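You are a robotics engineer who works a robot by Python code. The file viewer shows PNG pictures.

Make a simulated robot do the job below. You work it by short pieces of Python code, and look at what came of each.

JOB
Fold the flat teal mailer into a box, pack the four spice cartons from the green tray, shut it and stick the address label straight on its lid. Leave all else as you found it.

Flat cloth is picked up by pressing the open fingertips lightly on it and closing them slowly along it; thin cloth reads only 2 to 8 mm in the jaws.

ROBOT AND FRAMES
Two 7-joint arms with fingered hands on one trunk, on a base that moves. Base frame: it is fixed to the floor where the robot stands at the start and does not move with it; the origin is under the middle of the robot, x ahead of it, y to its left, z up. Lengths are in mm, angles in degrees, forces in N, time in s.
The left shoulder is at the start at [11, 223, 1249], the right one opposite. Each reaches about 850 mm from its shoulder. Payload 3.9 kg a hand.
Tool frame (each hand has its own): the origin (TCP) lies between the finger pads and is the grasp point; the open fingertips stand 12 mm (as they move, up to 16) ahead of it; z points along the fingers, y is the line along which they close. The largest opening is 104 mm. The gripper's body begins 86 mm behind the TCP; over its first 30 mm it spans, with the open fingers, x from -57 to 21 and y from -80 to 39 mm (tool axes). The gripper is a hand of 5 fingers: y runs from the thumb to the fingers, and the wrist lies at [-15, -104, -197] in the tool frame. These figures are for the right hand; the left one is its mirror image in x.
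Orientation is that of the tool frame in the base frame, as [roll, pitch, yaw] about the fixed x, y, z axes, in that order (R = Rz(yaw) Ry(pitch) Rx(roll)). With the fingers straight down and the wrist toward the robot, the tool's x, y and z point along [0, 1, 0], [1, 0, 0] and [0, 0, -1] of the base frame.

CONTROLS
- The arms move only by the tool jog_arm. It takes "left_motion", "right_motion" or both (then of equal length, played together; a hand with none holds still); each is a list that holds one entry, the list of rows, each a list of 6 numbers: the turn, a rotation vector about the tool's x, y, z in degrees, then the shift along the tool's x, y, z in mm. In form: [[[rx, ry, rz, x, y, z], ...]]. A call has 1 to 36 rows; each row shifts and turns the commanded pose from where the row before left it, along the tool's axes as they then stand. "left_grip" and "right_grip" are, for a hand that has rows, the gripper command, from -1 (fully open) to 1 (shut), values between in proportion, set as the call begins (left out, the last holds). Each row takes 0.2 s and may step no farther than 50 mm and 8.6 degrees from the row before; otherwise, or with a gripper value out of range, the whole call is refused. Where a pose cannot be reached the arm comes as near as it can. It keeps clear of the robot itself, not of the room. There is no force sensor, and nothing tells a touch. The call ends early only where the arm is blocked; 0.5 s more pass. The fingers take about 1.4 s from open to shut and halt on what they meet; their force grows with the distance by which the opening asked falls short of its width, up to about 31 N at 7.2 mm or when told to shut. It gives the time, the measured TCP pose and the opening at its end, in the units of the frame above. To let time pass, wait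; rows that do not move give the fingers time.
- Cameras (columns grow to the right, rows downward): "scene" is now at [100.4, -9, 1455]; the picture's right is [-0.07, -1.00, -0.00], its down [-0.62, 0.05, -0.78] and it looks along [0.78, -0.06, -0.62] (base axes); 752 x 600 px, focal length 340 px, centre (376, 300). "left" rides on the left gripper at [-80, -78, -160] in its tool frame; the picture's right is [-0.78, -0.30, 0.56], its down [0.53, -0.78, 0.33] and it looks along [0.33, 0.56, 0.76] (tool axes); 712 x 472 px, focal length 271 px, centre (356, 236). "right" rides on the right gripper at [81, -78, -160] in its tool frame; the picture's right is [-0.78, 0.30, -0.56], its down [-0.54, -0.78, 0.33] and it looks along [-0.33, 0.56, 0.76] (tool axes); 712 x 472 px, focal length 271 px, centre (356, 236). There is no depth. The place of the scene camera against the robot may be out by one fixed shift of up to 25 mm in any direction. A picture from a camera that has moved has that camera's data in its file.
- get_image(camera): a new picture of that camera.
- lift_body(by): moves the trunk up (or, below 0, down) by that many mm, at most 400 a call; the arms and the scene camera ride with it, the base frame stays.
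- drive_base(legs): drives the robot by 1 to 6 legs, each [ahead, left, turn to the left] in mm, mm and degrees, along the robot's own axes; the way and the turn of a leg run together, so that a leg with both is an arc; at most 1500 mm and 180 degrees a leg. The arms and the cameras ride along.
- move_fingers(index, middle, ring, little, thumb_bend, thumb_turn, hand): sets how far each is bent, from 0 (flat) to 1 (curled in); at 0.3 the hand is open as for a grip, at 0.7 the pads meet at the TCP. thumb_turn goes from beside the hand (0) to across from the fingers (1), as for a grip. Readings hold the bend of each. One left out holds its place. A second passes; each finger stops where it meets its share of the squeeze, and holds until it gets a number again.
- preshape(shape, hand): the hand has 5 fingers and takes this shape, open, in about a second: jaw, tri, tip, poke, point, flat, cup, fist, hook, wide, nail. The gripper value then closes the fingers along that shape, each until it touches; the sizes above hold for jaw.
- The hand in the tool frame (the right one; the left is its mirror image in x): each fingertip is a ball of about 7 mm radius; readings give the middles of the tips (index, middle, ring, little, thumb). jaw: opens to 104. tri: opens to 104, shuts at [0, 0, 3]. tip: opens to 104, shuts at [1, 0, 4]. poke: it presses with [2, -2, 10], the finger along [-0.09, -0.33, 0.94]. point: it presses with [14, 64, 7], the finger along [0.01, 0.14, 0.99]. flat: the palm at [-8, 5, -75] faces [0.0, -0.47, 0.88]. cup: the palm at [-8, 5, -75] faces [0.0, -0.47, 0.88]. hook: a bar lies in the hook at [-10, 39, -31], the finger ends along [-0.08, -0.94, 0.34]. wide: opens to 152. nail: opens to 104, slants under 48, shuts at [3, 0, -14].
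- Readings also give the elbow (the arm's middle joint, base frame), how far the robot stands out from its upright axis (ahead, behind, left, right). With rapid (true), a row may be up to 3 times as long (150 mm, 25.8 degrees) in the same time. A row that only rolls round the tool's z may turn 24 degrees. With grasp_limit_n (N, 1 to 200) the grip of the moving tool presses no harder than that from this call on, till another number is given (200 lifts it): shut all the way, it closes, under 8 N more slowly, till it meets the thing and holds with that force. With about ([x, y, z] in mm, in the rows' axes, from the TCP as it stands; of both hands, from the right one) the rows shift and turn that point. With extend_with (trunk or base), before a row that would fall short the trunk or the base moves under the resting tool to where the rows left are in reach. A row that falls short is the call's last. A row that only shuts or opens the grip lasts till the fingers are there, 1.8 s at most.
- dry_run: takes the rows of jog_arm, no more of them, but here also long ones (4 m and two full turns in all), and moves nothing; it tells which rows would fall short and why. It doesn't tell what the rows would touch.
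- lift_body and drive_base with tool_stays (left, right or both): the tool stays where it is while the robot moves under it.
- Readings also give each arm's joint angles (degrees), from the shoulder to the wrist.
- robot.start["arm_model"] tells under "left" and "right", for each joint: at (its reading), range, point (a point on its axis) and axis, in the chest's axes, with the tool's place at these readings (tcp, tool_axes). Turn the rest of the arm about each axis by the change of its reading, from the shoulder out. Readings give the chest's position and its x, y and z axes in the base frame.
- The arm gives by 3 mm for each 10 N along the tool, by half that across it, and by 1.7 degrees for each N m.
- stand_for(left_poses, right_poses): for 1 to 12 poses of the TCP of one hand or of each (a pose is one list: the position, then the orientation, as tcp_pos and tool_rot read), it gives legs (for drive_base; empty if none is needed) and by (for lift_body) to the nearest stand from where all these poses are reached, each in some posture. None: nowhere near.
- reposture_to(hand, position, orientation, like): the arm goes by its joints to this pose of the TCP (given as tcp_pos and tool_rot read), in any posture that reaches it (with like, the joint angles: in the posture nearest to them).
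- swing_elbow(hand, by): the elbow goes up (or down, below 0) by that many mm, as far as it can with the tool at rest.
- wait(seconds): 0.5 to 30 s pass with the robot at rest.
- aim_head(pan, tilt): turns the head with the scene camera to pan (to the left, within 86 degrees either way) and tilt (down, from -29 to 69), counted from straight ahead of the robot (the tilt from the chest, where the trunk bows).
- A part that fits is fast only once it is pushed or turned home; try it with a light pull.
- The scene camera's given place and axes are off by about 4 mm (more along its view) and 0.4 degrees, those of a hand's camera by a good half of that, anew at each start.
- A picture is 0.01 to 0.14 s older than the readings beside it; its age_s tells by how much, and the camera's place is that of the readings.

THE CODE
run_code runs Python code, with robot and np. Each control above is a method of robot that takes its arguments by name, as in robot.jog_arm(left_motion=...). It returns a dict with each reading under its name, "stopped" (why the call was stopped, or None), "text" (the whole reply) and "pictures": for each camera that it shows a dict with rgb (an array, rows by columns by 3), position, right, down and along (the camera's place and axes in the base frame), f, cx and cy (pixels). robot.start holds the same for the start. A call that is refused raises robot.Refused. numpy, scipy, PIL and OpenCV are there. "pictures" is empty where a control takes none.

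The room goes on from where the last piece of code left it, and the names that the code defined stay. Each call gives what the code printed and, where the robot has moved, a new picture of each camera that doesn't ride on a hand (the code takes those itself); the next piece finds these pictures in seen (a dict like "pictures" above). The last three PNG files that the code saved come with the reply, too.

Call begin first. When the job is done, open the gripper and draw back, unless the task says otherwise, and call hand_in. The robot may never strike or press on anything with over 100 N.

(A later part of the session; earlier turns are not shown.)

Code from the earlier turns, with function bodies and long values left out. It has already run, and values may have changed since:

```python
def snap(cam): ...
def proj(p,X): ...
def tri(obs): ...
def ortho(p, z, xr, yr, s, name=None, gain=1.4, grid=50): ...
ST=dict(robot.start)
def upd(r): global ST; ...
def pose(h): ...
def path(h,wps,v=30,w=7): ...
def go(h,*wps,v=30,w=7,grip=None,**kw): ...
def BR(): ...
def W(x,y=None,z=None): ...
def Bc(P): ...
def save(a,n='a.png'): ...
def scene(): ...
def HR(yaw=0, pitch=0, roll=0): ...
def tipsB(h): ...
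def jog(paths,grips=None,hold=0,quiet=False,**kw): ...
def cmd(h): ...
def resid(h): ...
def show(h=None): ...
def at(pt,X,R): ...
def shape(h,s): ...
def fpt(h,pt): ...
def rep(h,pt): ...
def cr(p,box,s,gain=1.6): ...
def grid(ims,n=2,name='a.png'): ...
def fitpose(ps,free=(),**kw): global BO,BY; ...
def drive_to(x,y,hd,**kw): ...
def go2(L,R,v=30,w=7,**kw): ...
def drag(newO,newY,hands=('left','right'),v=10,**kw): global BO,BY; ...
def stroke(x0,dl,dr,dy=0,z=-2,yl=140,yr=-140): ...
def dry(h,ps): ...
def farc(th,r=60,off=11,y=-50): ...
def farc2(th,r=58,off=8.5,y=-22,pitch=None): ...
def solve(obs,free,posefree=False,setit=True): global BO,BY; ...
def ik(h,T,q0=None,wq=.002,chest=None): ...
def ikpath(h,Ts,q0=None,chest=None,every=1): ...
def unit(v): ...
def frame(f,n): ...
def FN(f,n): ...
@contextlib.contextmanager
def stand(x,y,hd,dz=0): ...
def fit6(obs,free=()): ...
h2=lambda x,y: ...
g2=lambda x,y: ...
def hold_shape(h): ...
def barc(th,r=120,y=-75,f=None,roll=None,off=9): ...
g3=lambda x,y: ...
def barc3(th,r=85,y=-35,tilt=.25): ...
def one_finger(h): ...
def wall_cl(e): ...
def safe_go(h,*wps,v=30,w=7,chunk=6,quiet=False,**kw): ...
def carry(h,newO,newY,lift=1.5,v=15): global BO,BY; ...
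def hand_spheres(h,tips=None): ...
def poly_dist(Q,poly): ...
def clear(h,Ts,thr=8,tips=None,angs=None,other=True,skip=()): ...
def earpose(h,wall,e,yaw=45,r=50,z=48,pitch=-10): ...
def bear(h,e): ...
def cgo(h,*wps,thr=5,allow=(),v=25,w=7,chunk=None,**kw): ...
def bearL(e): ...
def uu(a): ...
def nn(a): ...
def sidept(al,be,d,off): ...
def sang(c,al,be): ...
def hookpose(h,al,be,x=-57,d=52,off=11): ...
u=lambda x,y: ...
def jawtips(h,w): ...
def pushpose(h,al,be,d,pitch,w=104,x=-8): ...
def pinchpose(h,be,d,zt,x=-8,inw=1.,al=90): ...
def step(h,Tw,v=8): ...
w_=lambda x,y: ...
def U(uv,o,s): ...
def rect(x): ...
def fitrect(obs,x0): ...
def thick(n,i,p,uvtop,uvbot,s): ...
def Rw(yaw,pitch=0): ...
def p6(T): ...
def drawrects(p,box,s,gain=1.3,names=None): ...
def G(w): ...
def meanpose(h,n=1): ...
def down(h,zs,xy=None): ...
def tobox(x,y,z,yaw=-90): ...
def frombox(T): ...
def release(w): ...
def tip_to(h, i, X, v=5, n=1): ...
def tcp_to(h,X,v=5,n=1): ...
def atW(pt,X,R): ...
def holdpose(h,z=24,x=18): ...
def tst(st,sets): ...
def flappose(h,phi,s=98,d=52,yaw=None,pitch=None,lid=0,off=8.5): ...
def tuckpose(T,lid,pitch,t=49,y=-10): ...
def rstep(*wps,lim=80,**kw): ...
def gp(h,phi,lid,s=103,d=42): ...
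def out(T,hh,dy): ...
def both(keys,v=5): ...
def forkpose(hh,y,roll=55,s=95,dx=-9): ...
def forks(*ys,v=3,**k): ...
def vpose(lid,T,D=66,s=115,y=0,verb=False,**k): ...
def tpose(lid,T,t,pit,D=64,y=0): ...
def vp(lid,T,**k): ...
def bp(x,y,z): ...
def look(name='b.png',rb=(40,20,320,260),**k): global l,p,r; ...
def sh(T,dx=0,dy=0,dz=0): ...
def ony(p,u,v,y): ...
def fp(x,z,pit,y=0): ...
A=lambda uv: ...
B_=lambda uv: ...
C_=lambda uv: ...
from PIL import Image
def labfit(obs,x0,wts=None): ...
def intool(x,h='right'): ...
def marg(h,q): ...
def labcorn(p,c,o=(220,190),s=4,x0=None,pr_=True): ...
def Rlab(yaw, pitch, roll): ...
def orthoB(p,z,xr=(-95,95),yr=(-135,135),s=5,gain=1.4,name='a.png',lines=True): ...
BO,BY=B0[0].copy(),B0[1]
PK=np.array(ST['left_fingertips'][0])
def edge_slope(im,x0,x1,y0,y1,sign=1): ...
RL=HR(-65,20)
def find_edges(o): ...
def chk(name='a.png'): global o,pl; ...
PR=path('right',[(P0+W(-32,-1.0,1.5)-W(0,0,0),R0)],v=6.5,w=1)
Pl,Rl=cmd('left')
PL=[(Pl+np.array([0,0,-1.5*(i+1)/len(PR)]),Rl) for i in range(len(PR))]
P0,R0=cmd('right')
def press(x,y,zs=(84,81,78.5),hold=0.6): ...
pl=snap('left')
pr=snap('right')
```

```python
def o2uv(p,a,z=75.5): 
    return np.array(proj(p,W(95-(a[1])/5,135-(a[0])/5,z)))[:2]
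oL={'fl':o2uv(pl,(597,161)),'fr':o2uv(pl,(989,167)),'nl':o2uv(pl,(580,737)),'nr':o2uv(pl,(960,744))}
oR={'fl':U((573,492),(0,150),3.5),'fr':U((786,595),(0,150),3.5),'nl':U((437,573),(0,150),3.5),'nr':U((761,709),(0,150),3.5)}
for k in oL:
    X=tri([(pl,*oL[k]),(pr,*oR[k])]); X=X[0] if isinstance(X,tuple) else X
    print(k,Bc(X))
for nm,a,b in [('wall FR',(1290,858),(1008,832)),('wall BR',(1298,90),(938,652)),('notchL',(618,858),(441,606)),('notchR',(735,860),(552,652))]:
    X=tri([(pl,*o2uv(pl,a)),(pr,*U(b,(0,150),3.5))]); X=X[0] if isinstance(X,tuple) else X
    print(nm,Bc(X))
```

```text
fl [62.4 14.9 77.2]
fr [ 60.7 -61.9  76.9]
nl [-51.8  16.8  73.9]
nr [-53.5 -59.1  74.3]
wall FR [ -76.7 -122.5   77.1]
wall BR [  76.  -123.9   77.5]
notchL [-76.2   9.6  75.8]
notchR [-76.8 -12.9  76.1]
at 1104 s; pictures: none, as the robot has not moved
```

```python
def press(x,y,zs,hold=0.8,pic=False):
    out=None
    go('left',at(PK,[x,y,92],RL),v=12,quiet=True)
    for z in zs:
        go('left',at(PK,[x,y,z],RL),v=2.5,quiet=True)
        print((x,y,z),'tip',tipsB('left')[0],'res',resid('left'))
    upd(robot.wait(seconds=hold))
    if pic: out=snap('right')
    go('left',at(PK,[x,y,92],RL),v=6,quiet=True)
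    return out
a=press(45,-23,(80,77,75),pic=True)
b=press(4,-22,(79,76,73.5),pic=True)
c=snap('right')
grid([cr(q,(60,220,320,420),2.5,gain=1.8) for q in (a,b,c)],3,'b.png')
```

```text
(45, -23, 80) tip [ 46.6 -21.7  80.3] res (array([1.4, 1.2, 1. ]), array([-0. , -0.1,  0.3]))
(45, -23, 77) tip [ 46.8 -21.1  80.6] res (array([1.6, 1.8, 4.3]), array([-0.3, -0.4,  0.4]))
(45, -23, 75) tip [ 47.  -22.9  80.4] res (array([1.8, 0. , 6.1]), array([-0.5, -0.2,  0.4]))
(4, -22, 79) tip [  3.3 -19.4  79.7] res (array([1.6, 0.6, 0.9]), array([-0. ,  0.1,  0.1]))
(4, -22, 76) tip [  2.9 -17.   79. ] res (array([0.3, 2.7, 3.3]), array([-0.3, -0.3,  0.2]))
(4, -22, 73.5) tip [  3.9 -17.6  78.9] res (array([0.2, 2.8, 6.3]), array([-0.4, -0.3,  0.3]))
at 1117 s; pictures: scene, b.png
```

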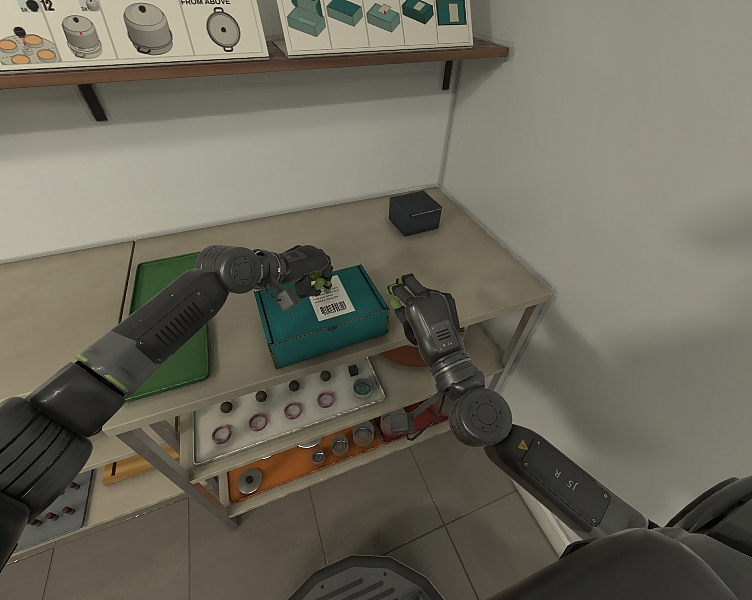

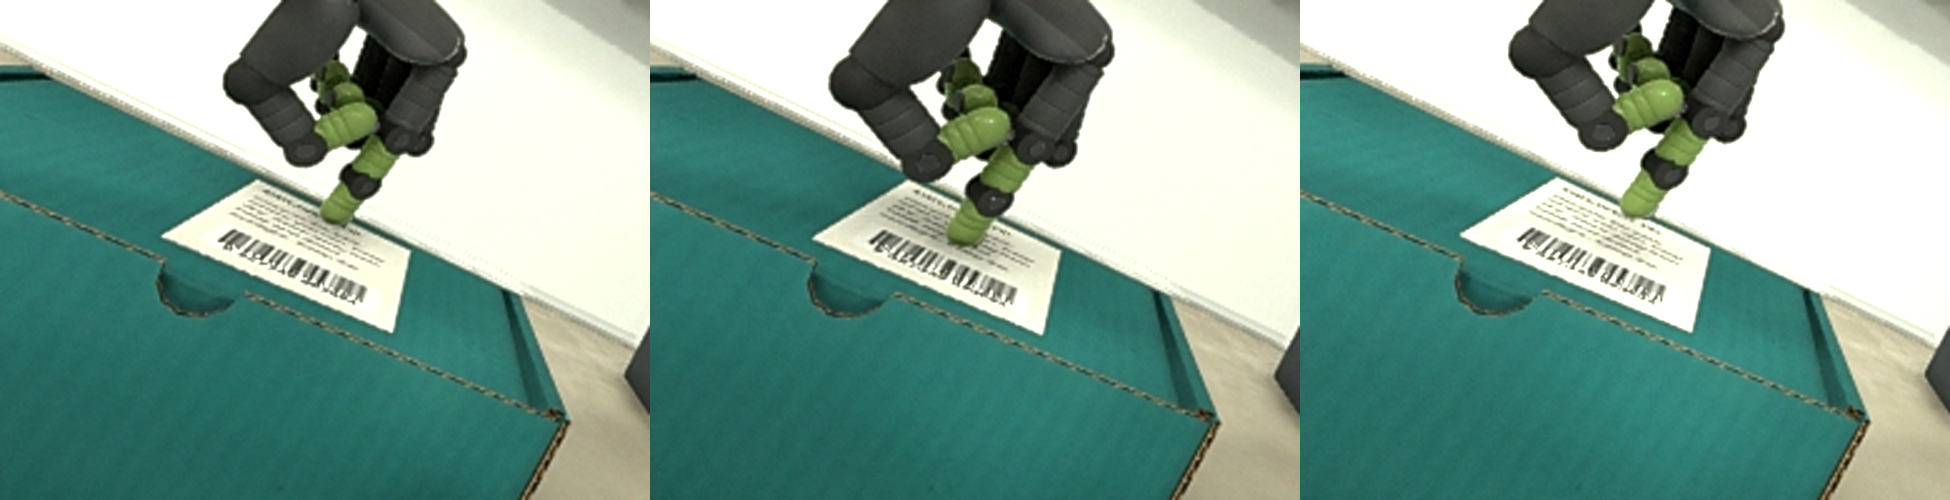

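```python
for (x_,y_) in [(-40,-22),(-42,5),(4,4),(50,3),(50,-50),(4,-49),(-42,-48)]:
    zc=79+x_*0.033
    press(x_,y_,(round(zc+1,1),round(zc-4.5,1)),hold=0.6)
go('left',at(PK,[45,30,150],RL),v=15)
pl=snap('left'); o=orthoB(pl,75.5)
```

```text
(-40, -22, 78.7) tip [-39.1 -21.   79.3] res (array([0.8, 2.2, 0.7]), array([-0. , -0. ,  0.3]))
(-40, -22, 73.2) tip [-39.2 -21.3  77.6] res (array([1.6, 0.9, 5.4]), array([-0.3, -0.1,  0.3]))
(-42, 5, 78.6) tip [-40.9   6.7  77.8] res (array([1.7, 1.2, 0.1]), array([-0. , -0. ,  0.3]))
(-42, 5, 73.1) tip [-41.4   7.9  77.6] res (array([1.8, 2.1, 5.1]), array([-0.3, -0.3,  0.3]))
(4, 4, 80.1) tip [ 4.4  5.5 80. ] res (array([0.6, 1.9, 0.4]), array([-0. , -0.1,  0.2]))
(4, 4, 74.6) tip [ 4.5  5.6 79.7] res (array([0.6, 2. , 5.6]), array([-0.3, -0.3,  0.3]))
(50, 3, 81.7) tip [50.2  5.5 81.3] res (array([0.7, 2.4, 0.2]), array([-0. , -0. ,  0.2]))
(50, 3, 76.2) tip [49.6  6.  78.5] res (array([0.7, 1.3, 3.8]), array([-0.3, -0.1,  0.3]))
(50, -50, 81.7) tip [ 50.5 -50.8  82.4] res (array([ 0.7, -0.7,  1.2]), array([-0. , -0. ,  0.3]))
(50, -50, 76.2) tip [ 50.8 -51.3  82.2] res (array([ 0.9, -1.2,  6.5]), array([-0.4, -0.2,  0.2]))
(4, -49, 80.1) tip [  5.8 -48.5  78.2] res (array([ 2.2, -0. , -0.8]), array([-0. , -0. ,  0.3]))
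(4, -49, 74.6) tip [  5.7 -49.4  78.6] res (array([ 2.1, -0.9,  5.1]), array([-0.4, -0.2,  0.4]))
(-42, -48, 78.6) tip [-42.3 -48.1  77.5] res (array([-0.2,  0.3, -0.1]), array([-0.1, -0. ,  0.2]))
(-42, -48, 73.1) tip [-42.3 -48.2  77. ] res (array([-0.2,  0.3,  4.9]), array([-0.3, -0.3,  0.2]))
left [ 47.4  32.5 152.3] err [1.6 0.4 0.1] [0.1 0.  0.2] w 0.0 J [ 82  14 -83  59 103 -34 -29] elb [ 479  490 1102]
at 1157 s; pictures: scene, a.png
```

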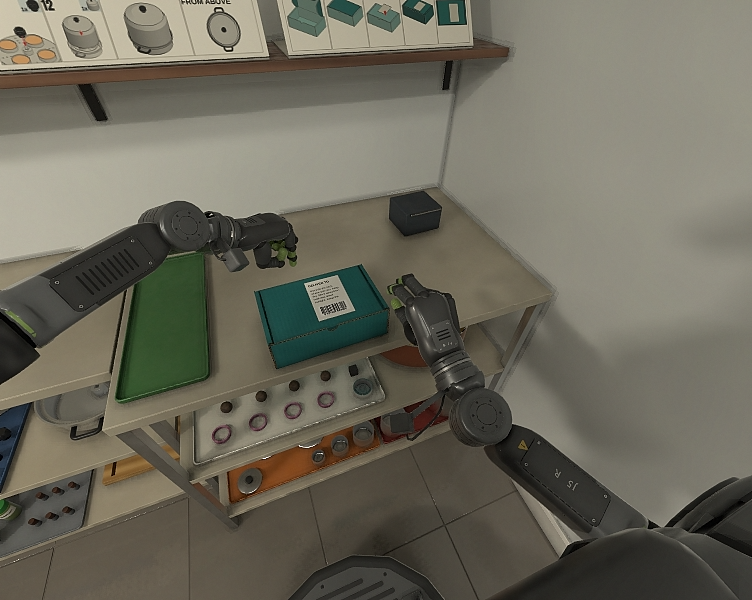

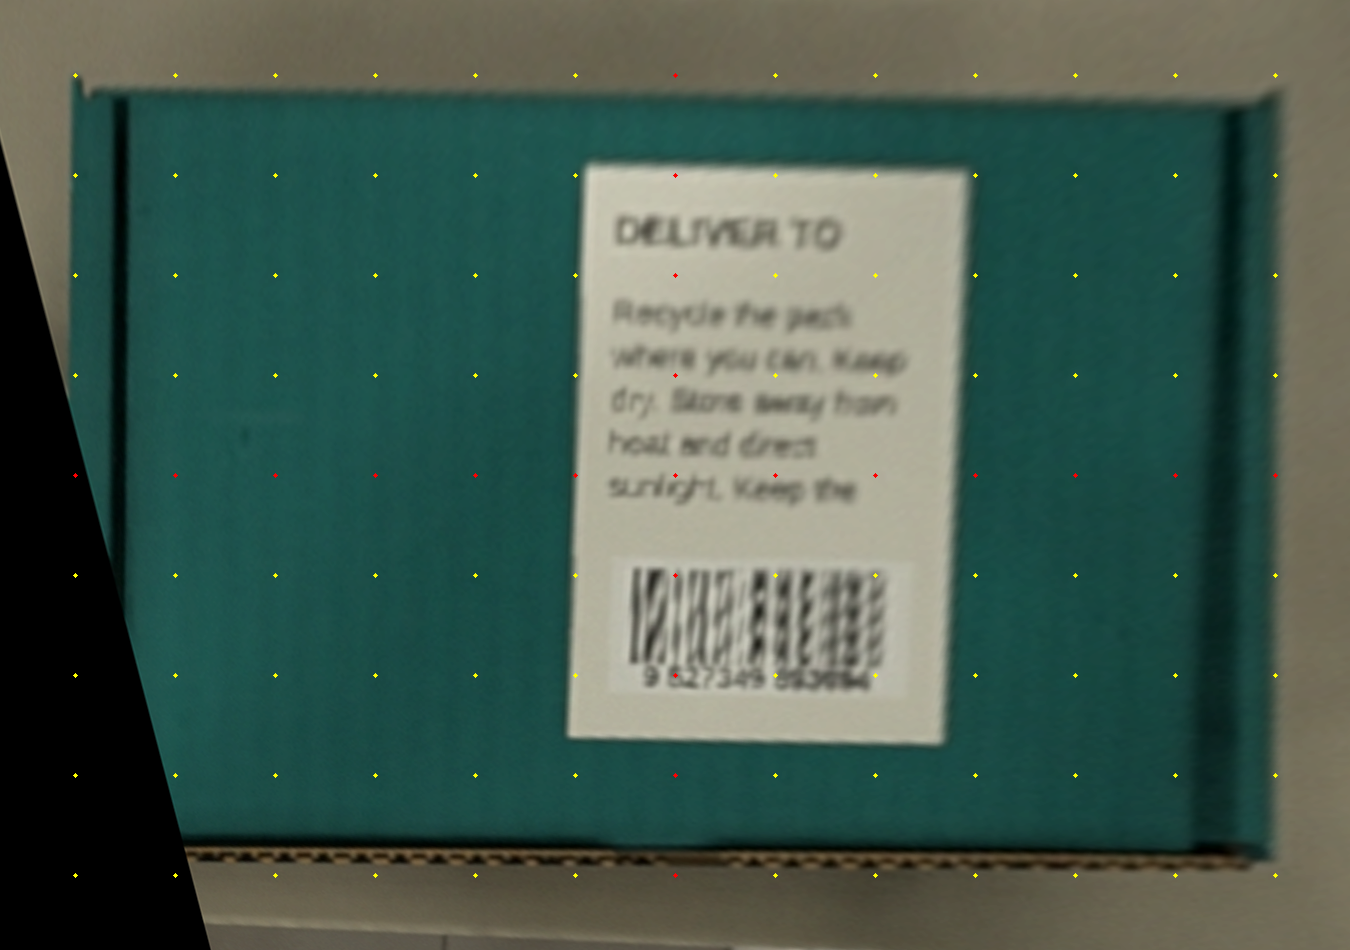

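```python
def vedge(im,y0,y1,x0,x1,sign): 
    return edge_slope(np.transpose(im,(1,0,2)),y0,y1,x0,x1,sign)
def labmeas(o):
    b=edge_slope(o,200,1150,70,125,-1); f=edge_slope(o,620,930,140,200,1); n=edge_slope(o,600,910,715,775,-1)
    L=vedge(o,180,260,540,640,1); g=vedge(o,180,260,100,160,1)
    print('lid back',b,'label far',f,'label near',n,'| far gap',round((f[1]-b[1]-np.tan(np.radians(b[0]))*100)/5,1),'left gap',round((L[1]-g[1])/5,1))
labmeas(o)
go('left',at(PK,[4,-26,92],RL),v=12,quiet=True)
go('left',at(PK,[4,-26,77],RL),v=2.5)
go('left',at(PK,[6,-17,77],RL),v=1.2)
print(tipsB('left')[0])
go('left',at(PK,[6,-17,92],RL),v=5,quiet=True)
go('left',at(PK,[45,30,150],RL),v=15)
pl=snap('left'); o=orthoB(pl,75.5); labmeas(o)
B0=(BO.copy(),BY); fitpose([scene()]); BO,BY=B0
```

```text
lid back (0.68, 94.0, 0.67) label far (0.94, 167.7, 0.8) label near (1.04, 740.5, 0.14) | far gap 14.5 left gap 91.1
left [  5.3 -23.1  82.8] err [0.5 0.7 3.6] [-0.1 -0.2  0.2] w 0.0 J [ 78   8 -91  61  94 -24 -18] elb [ 474  458 1076]
left [  7.6 -14.1  82. ] err [0.8 0.8 2.8] [-0.1 -0.2  0.3] w 0.0 J [ 78  10 -91  62  95 -24 -20] elb [ 472  464 1074]
[  4.4 -14.3  79.3]
left [ 45.3  34.7 152.5] err [-0.5  2.5  0.3] [-0.   0.1  0.3] w 0.0 J [ 83  14 -84  60 104 -34 -29] elb [ 480  493 1103]
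lid back (0.66, 95.3, 0.64) label far (0.94, 169.3, 0.78) label near (1.02, 744.3, 0.15) | far gap 14.6 left gap 91.4
fit [665.5  64.6 785. ] -4.54 {} 2357
at 1166 s; pictures: scene, a.png
```

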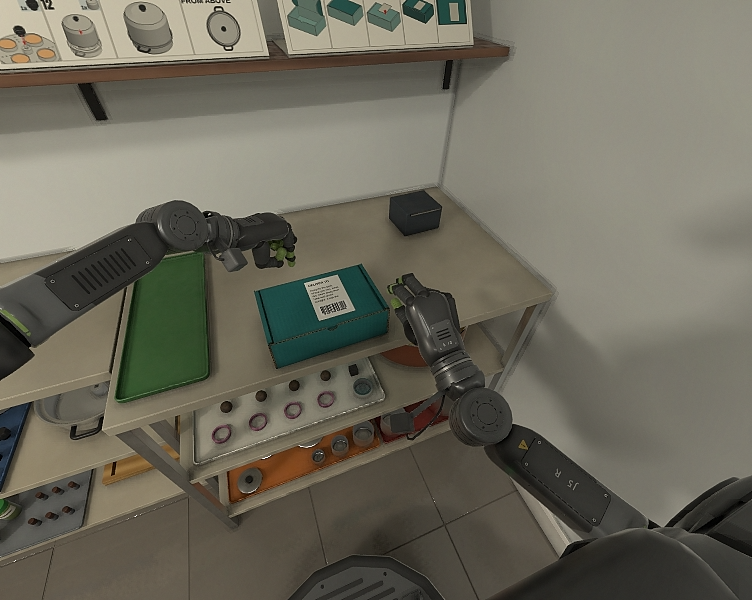

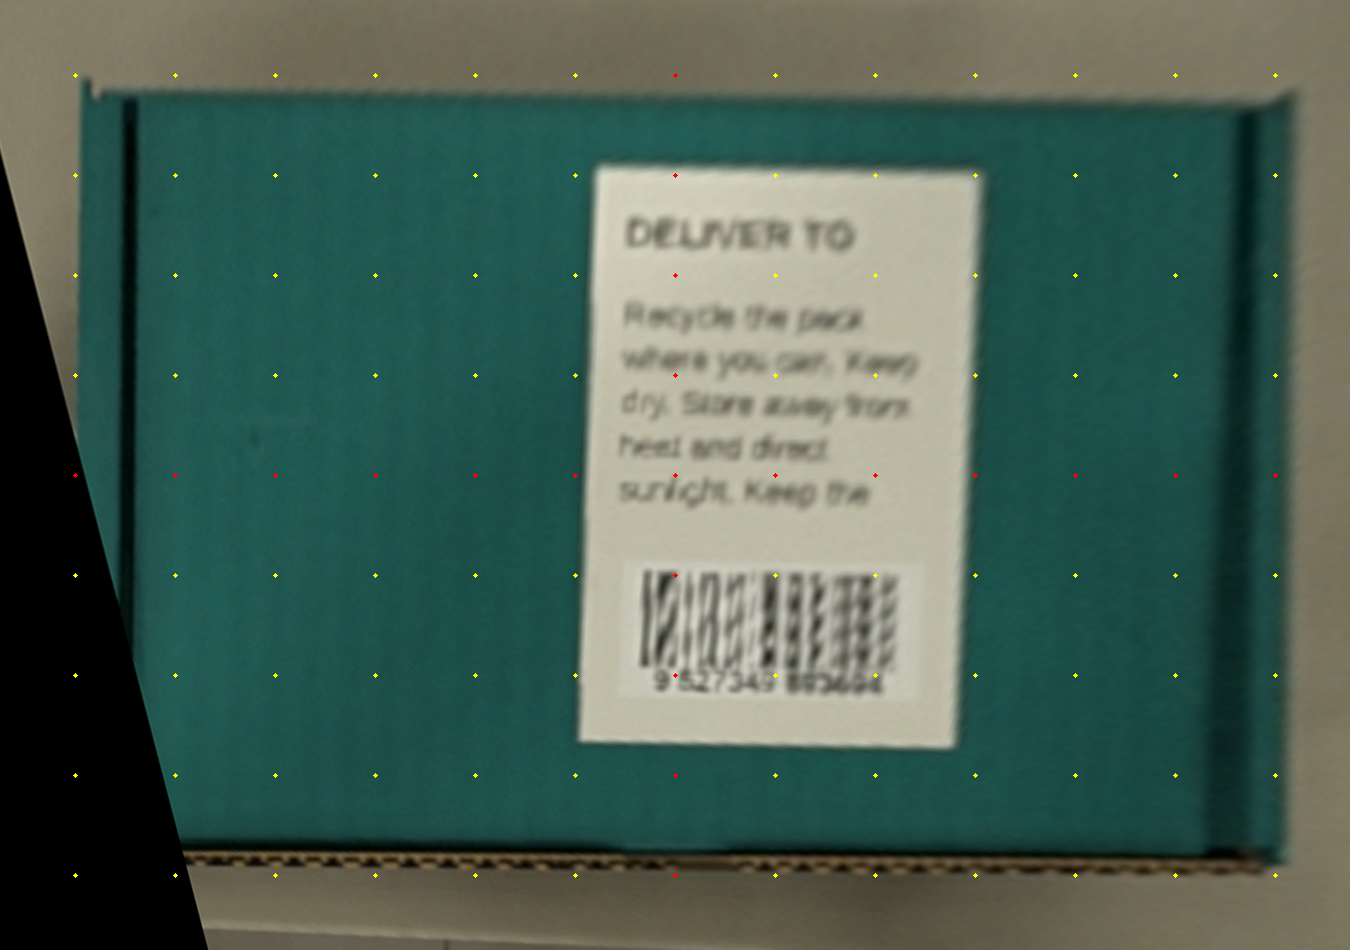

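```python
go('left',(W(10,110,220),HR(-55,18)),(W(-120,270,250),HR(-35,15)),v=25,w=4)
go('right',(W(-190,-170,240),Rlab(BY,55,0)),v=20,w=4)
shape('left','jaw'); shape('right','jaw')
r=robot.jog_arm(left_motion=[[[0,0,0,0,0,0]]],right_motion=[[[0,0,0,0,0,0]]],left_grip=-1,right_grip=-1,grasp_limit_n=200); upd(r)
upd(robot.wait(seconds=10))
show(); print(wall_cl(ST['right_elbow']))
ps=scene(); pl=snap('left')
save(cr(ps,(230,240,420,390),8,gain=1.4),'a.png'); save(pl['rgb'],'l.png')
save(robot.start['pictures']['scene']['rgb'],'s0.png')
```

```text
left [-118.8  273.2  251.5] err [1.2 3.2 1.5] [-0.1 -0.  -0. ] w 0.0 J [106  65 -96 128  64 -49  44] elb [ 355  737 1192]
right [-178.6 -157.4  227.7] err [ 11.4  12.6 -12.3] [-0.1 -2.7 -0. ] w 10.4 J [-20  60  -1 144 -35 -41  84] elb [   2 -239 1000]
left [-119.4  272.4  250.7] err [0.6 2.4 0.7] [-0.1 -0.1 -0. ] w 95.4 J [106  65 -97 128  64 -48  45] elb [ 354  741 1194]
right [-179.1 -157.4  228. ] err [ 10.9  12.6 -12. ] [-0.1 -2.7 -0. ] w 97.8 J [-20  60  -1 144 -35 -41  84] elb [   2 -239 1000]
123.02800000000002
at 1184 s; pictures: scene, a.png, l.png, s0.png
```

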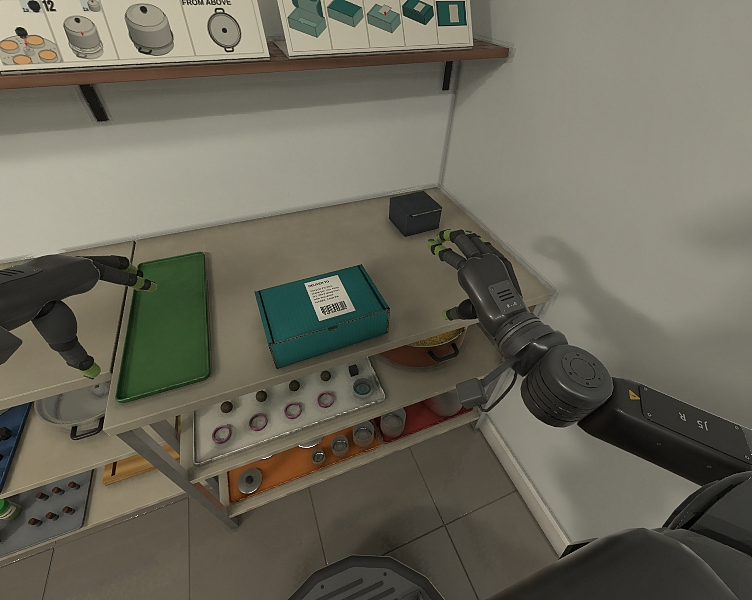

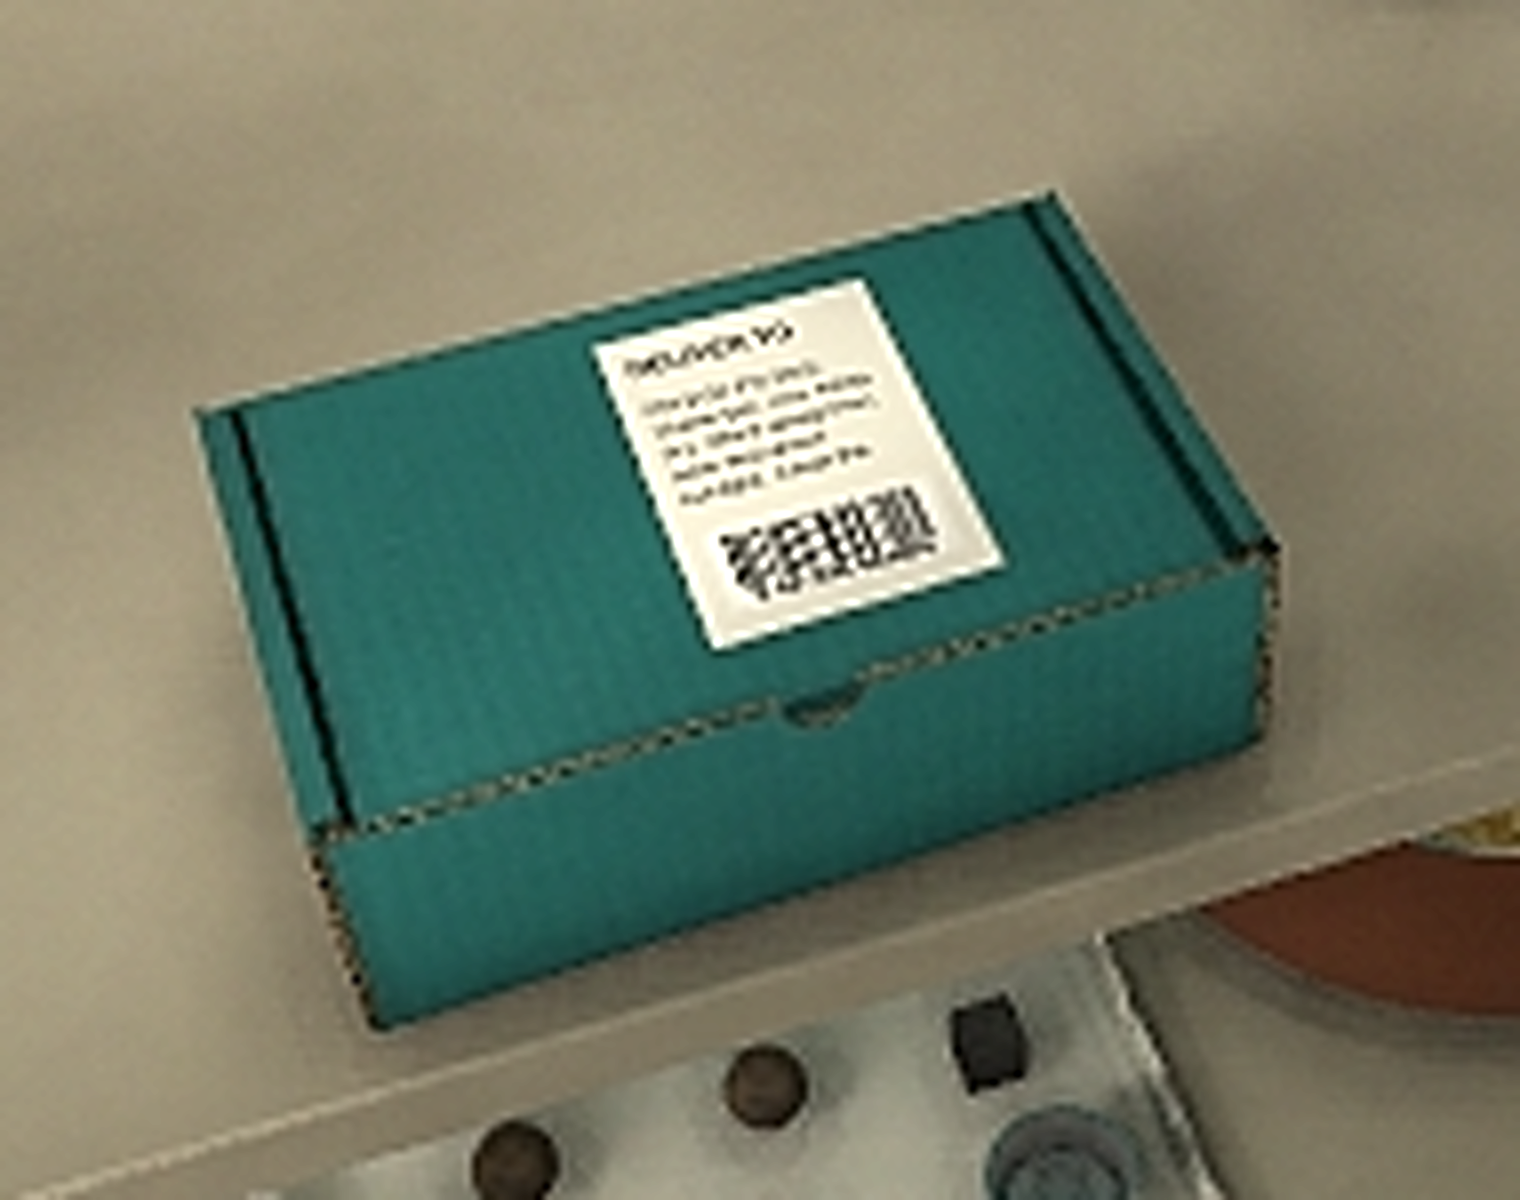

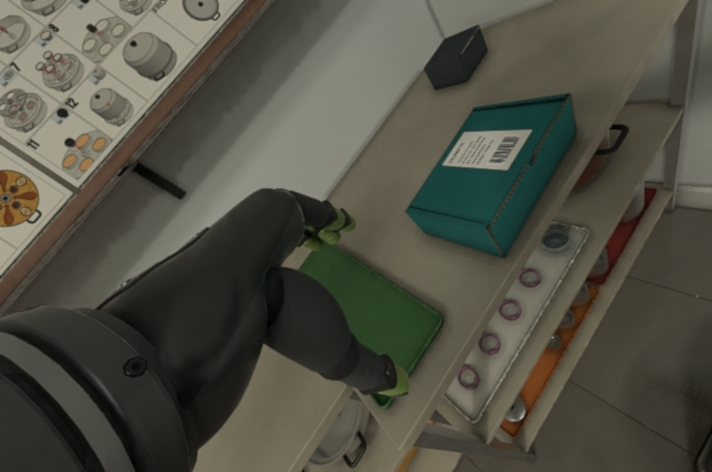

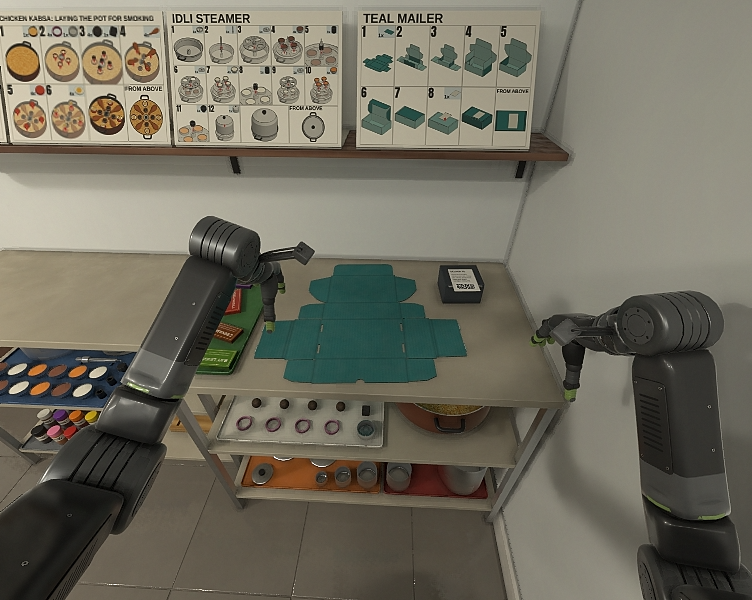

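```python
p0=dict(robot.start['pictures']['scene']); p0['position']=np.array(p0['position'])+np.array([-26.5,0,0.5])
a=ortho(p0,857,(820,1060),(-460,-220),3,name='t.png',gain=1.6); a=np.array(Image.open('t.png').convert('RGB'))
b=ortho(ps,857,(820,1060),(-460,-220),3,name='t.png',gain=1.6); b=np.array(Image.open('t.png').convert('RGB'))
grid([a,b],2,'a.png')
a=ortho(p0,795,(580,1120),(200,520),1.6,name='t.png',gain=1.6); a=np.array(Image.open('t.png').convert('RGB'))
b=ortho(ps,795,(580,1120),(200,520),1.6,name='t.png',gain=1.6); b=np.array(Image.open('t.png').convert('RGB'))
grid([a,b],2,'t.png')
```

```text
at 1184 s; pictures: a.png, t.png
```

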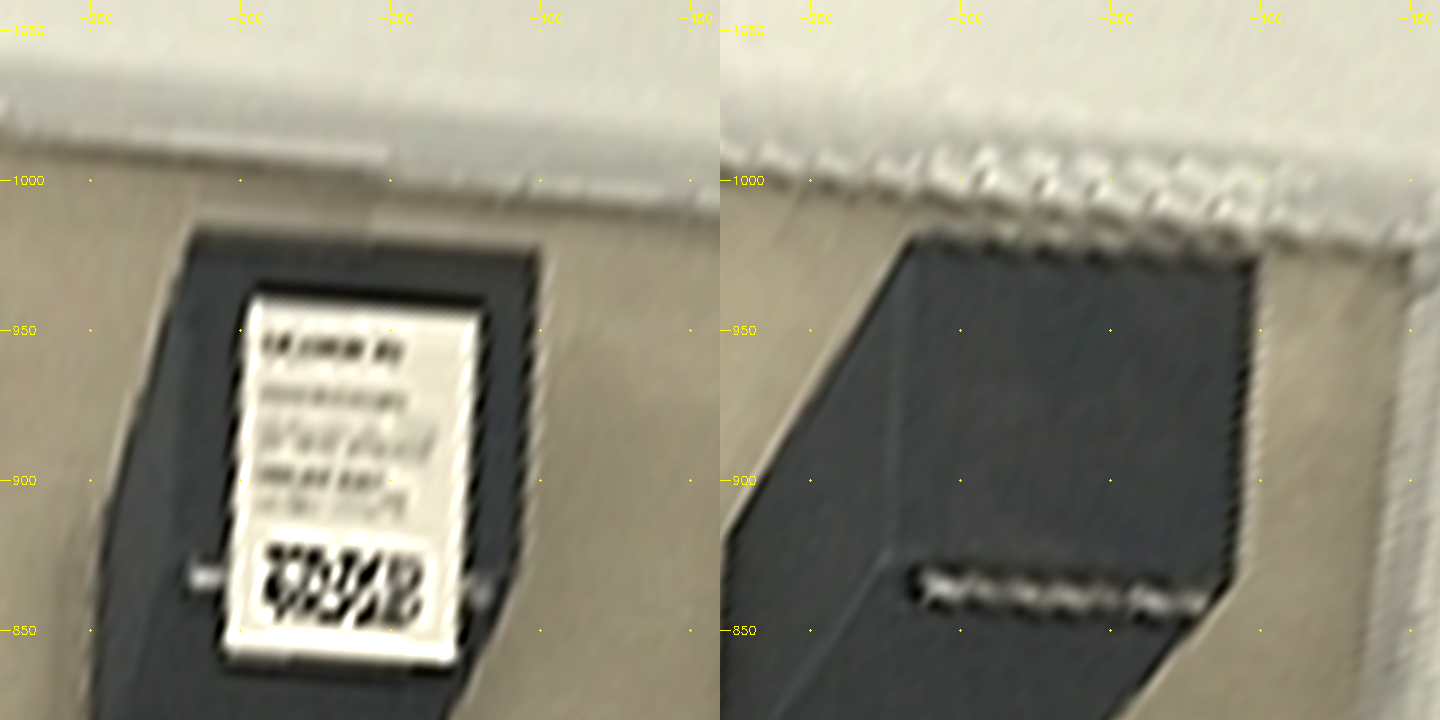

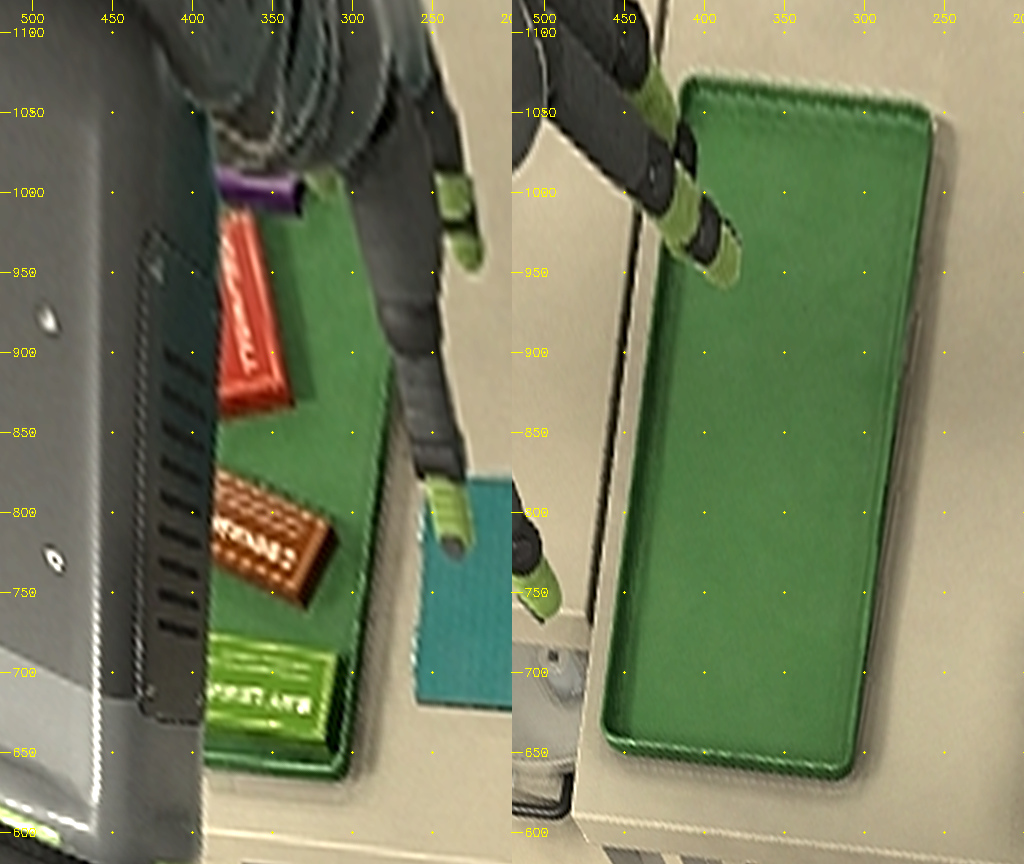

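Request:
hand_in()

```text
Handed in.
```

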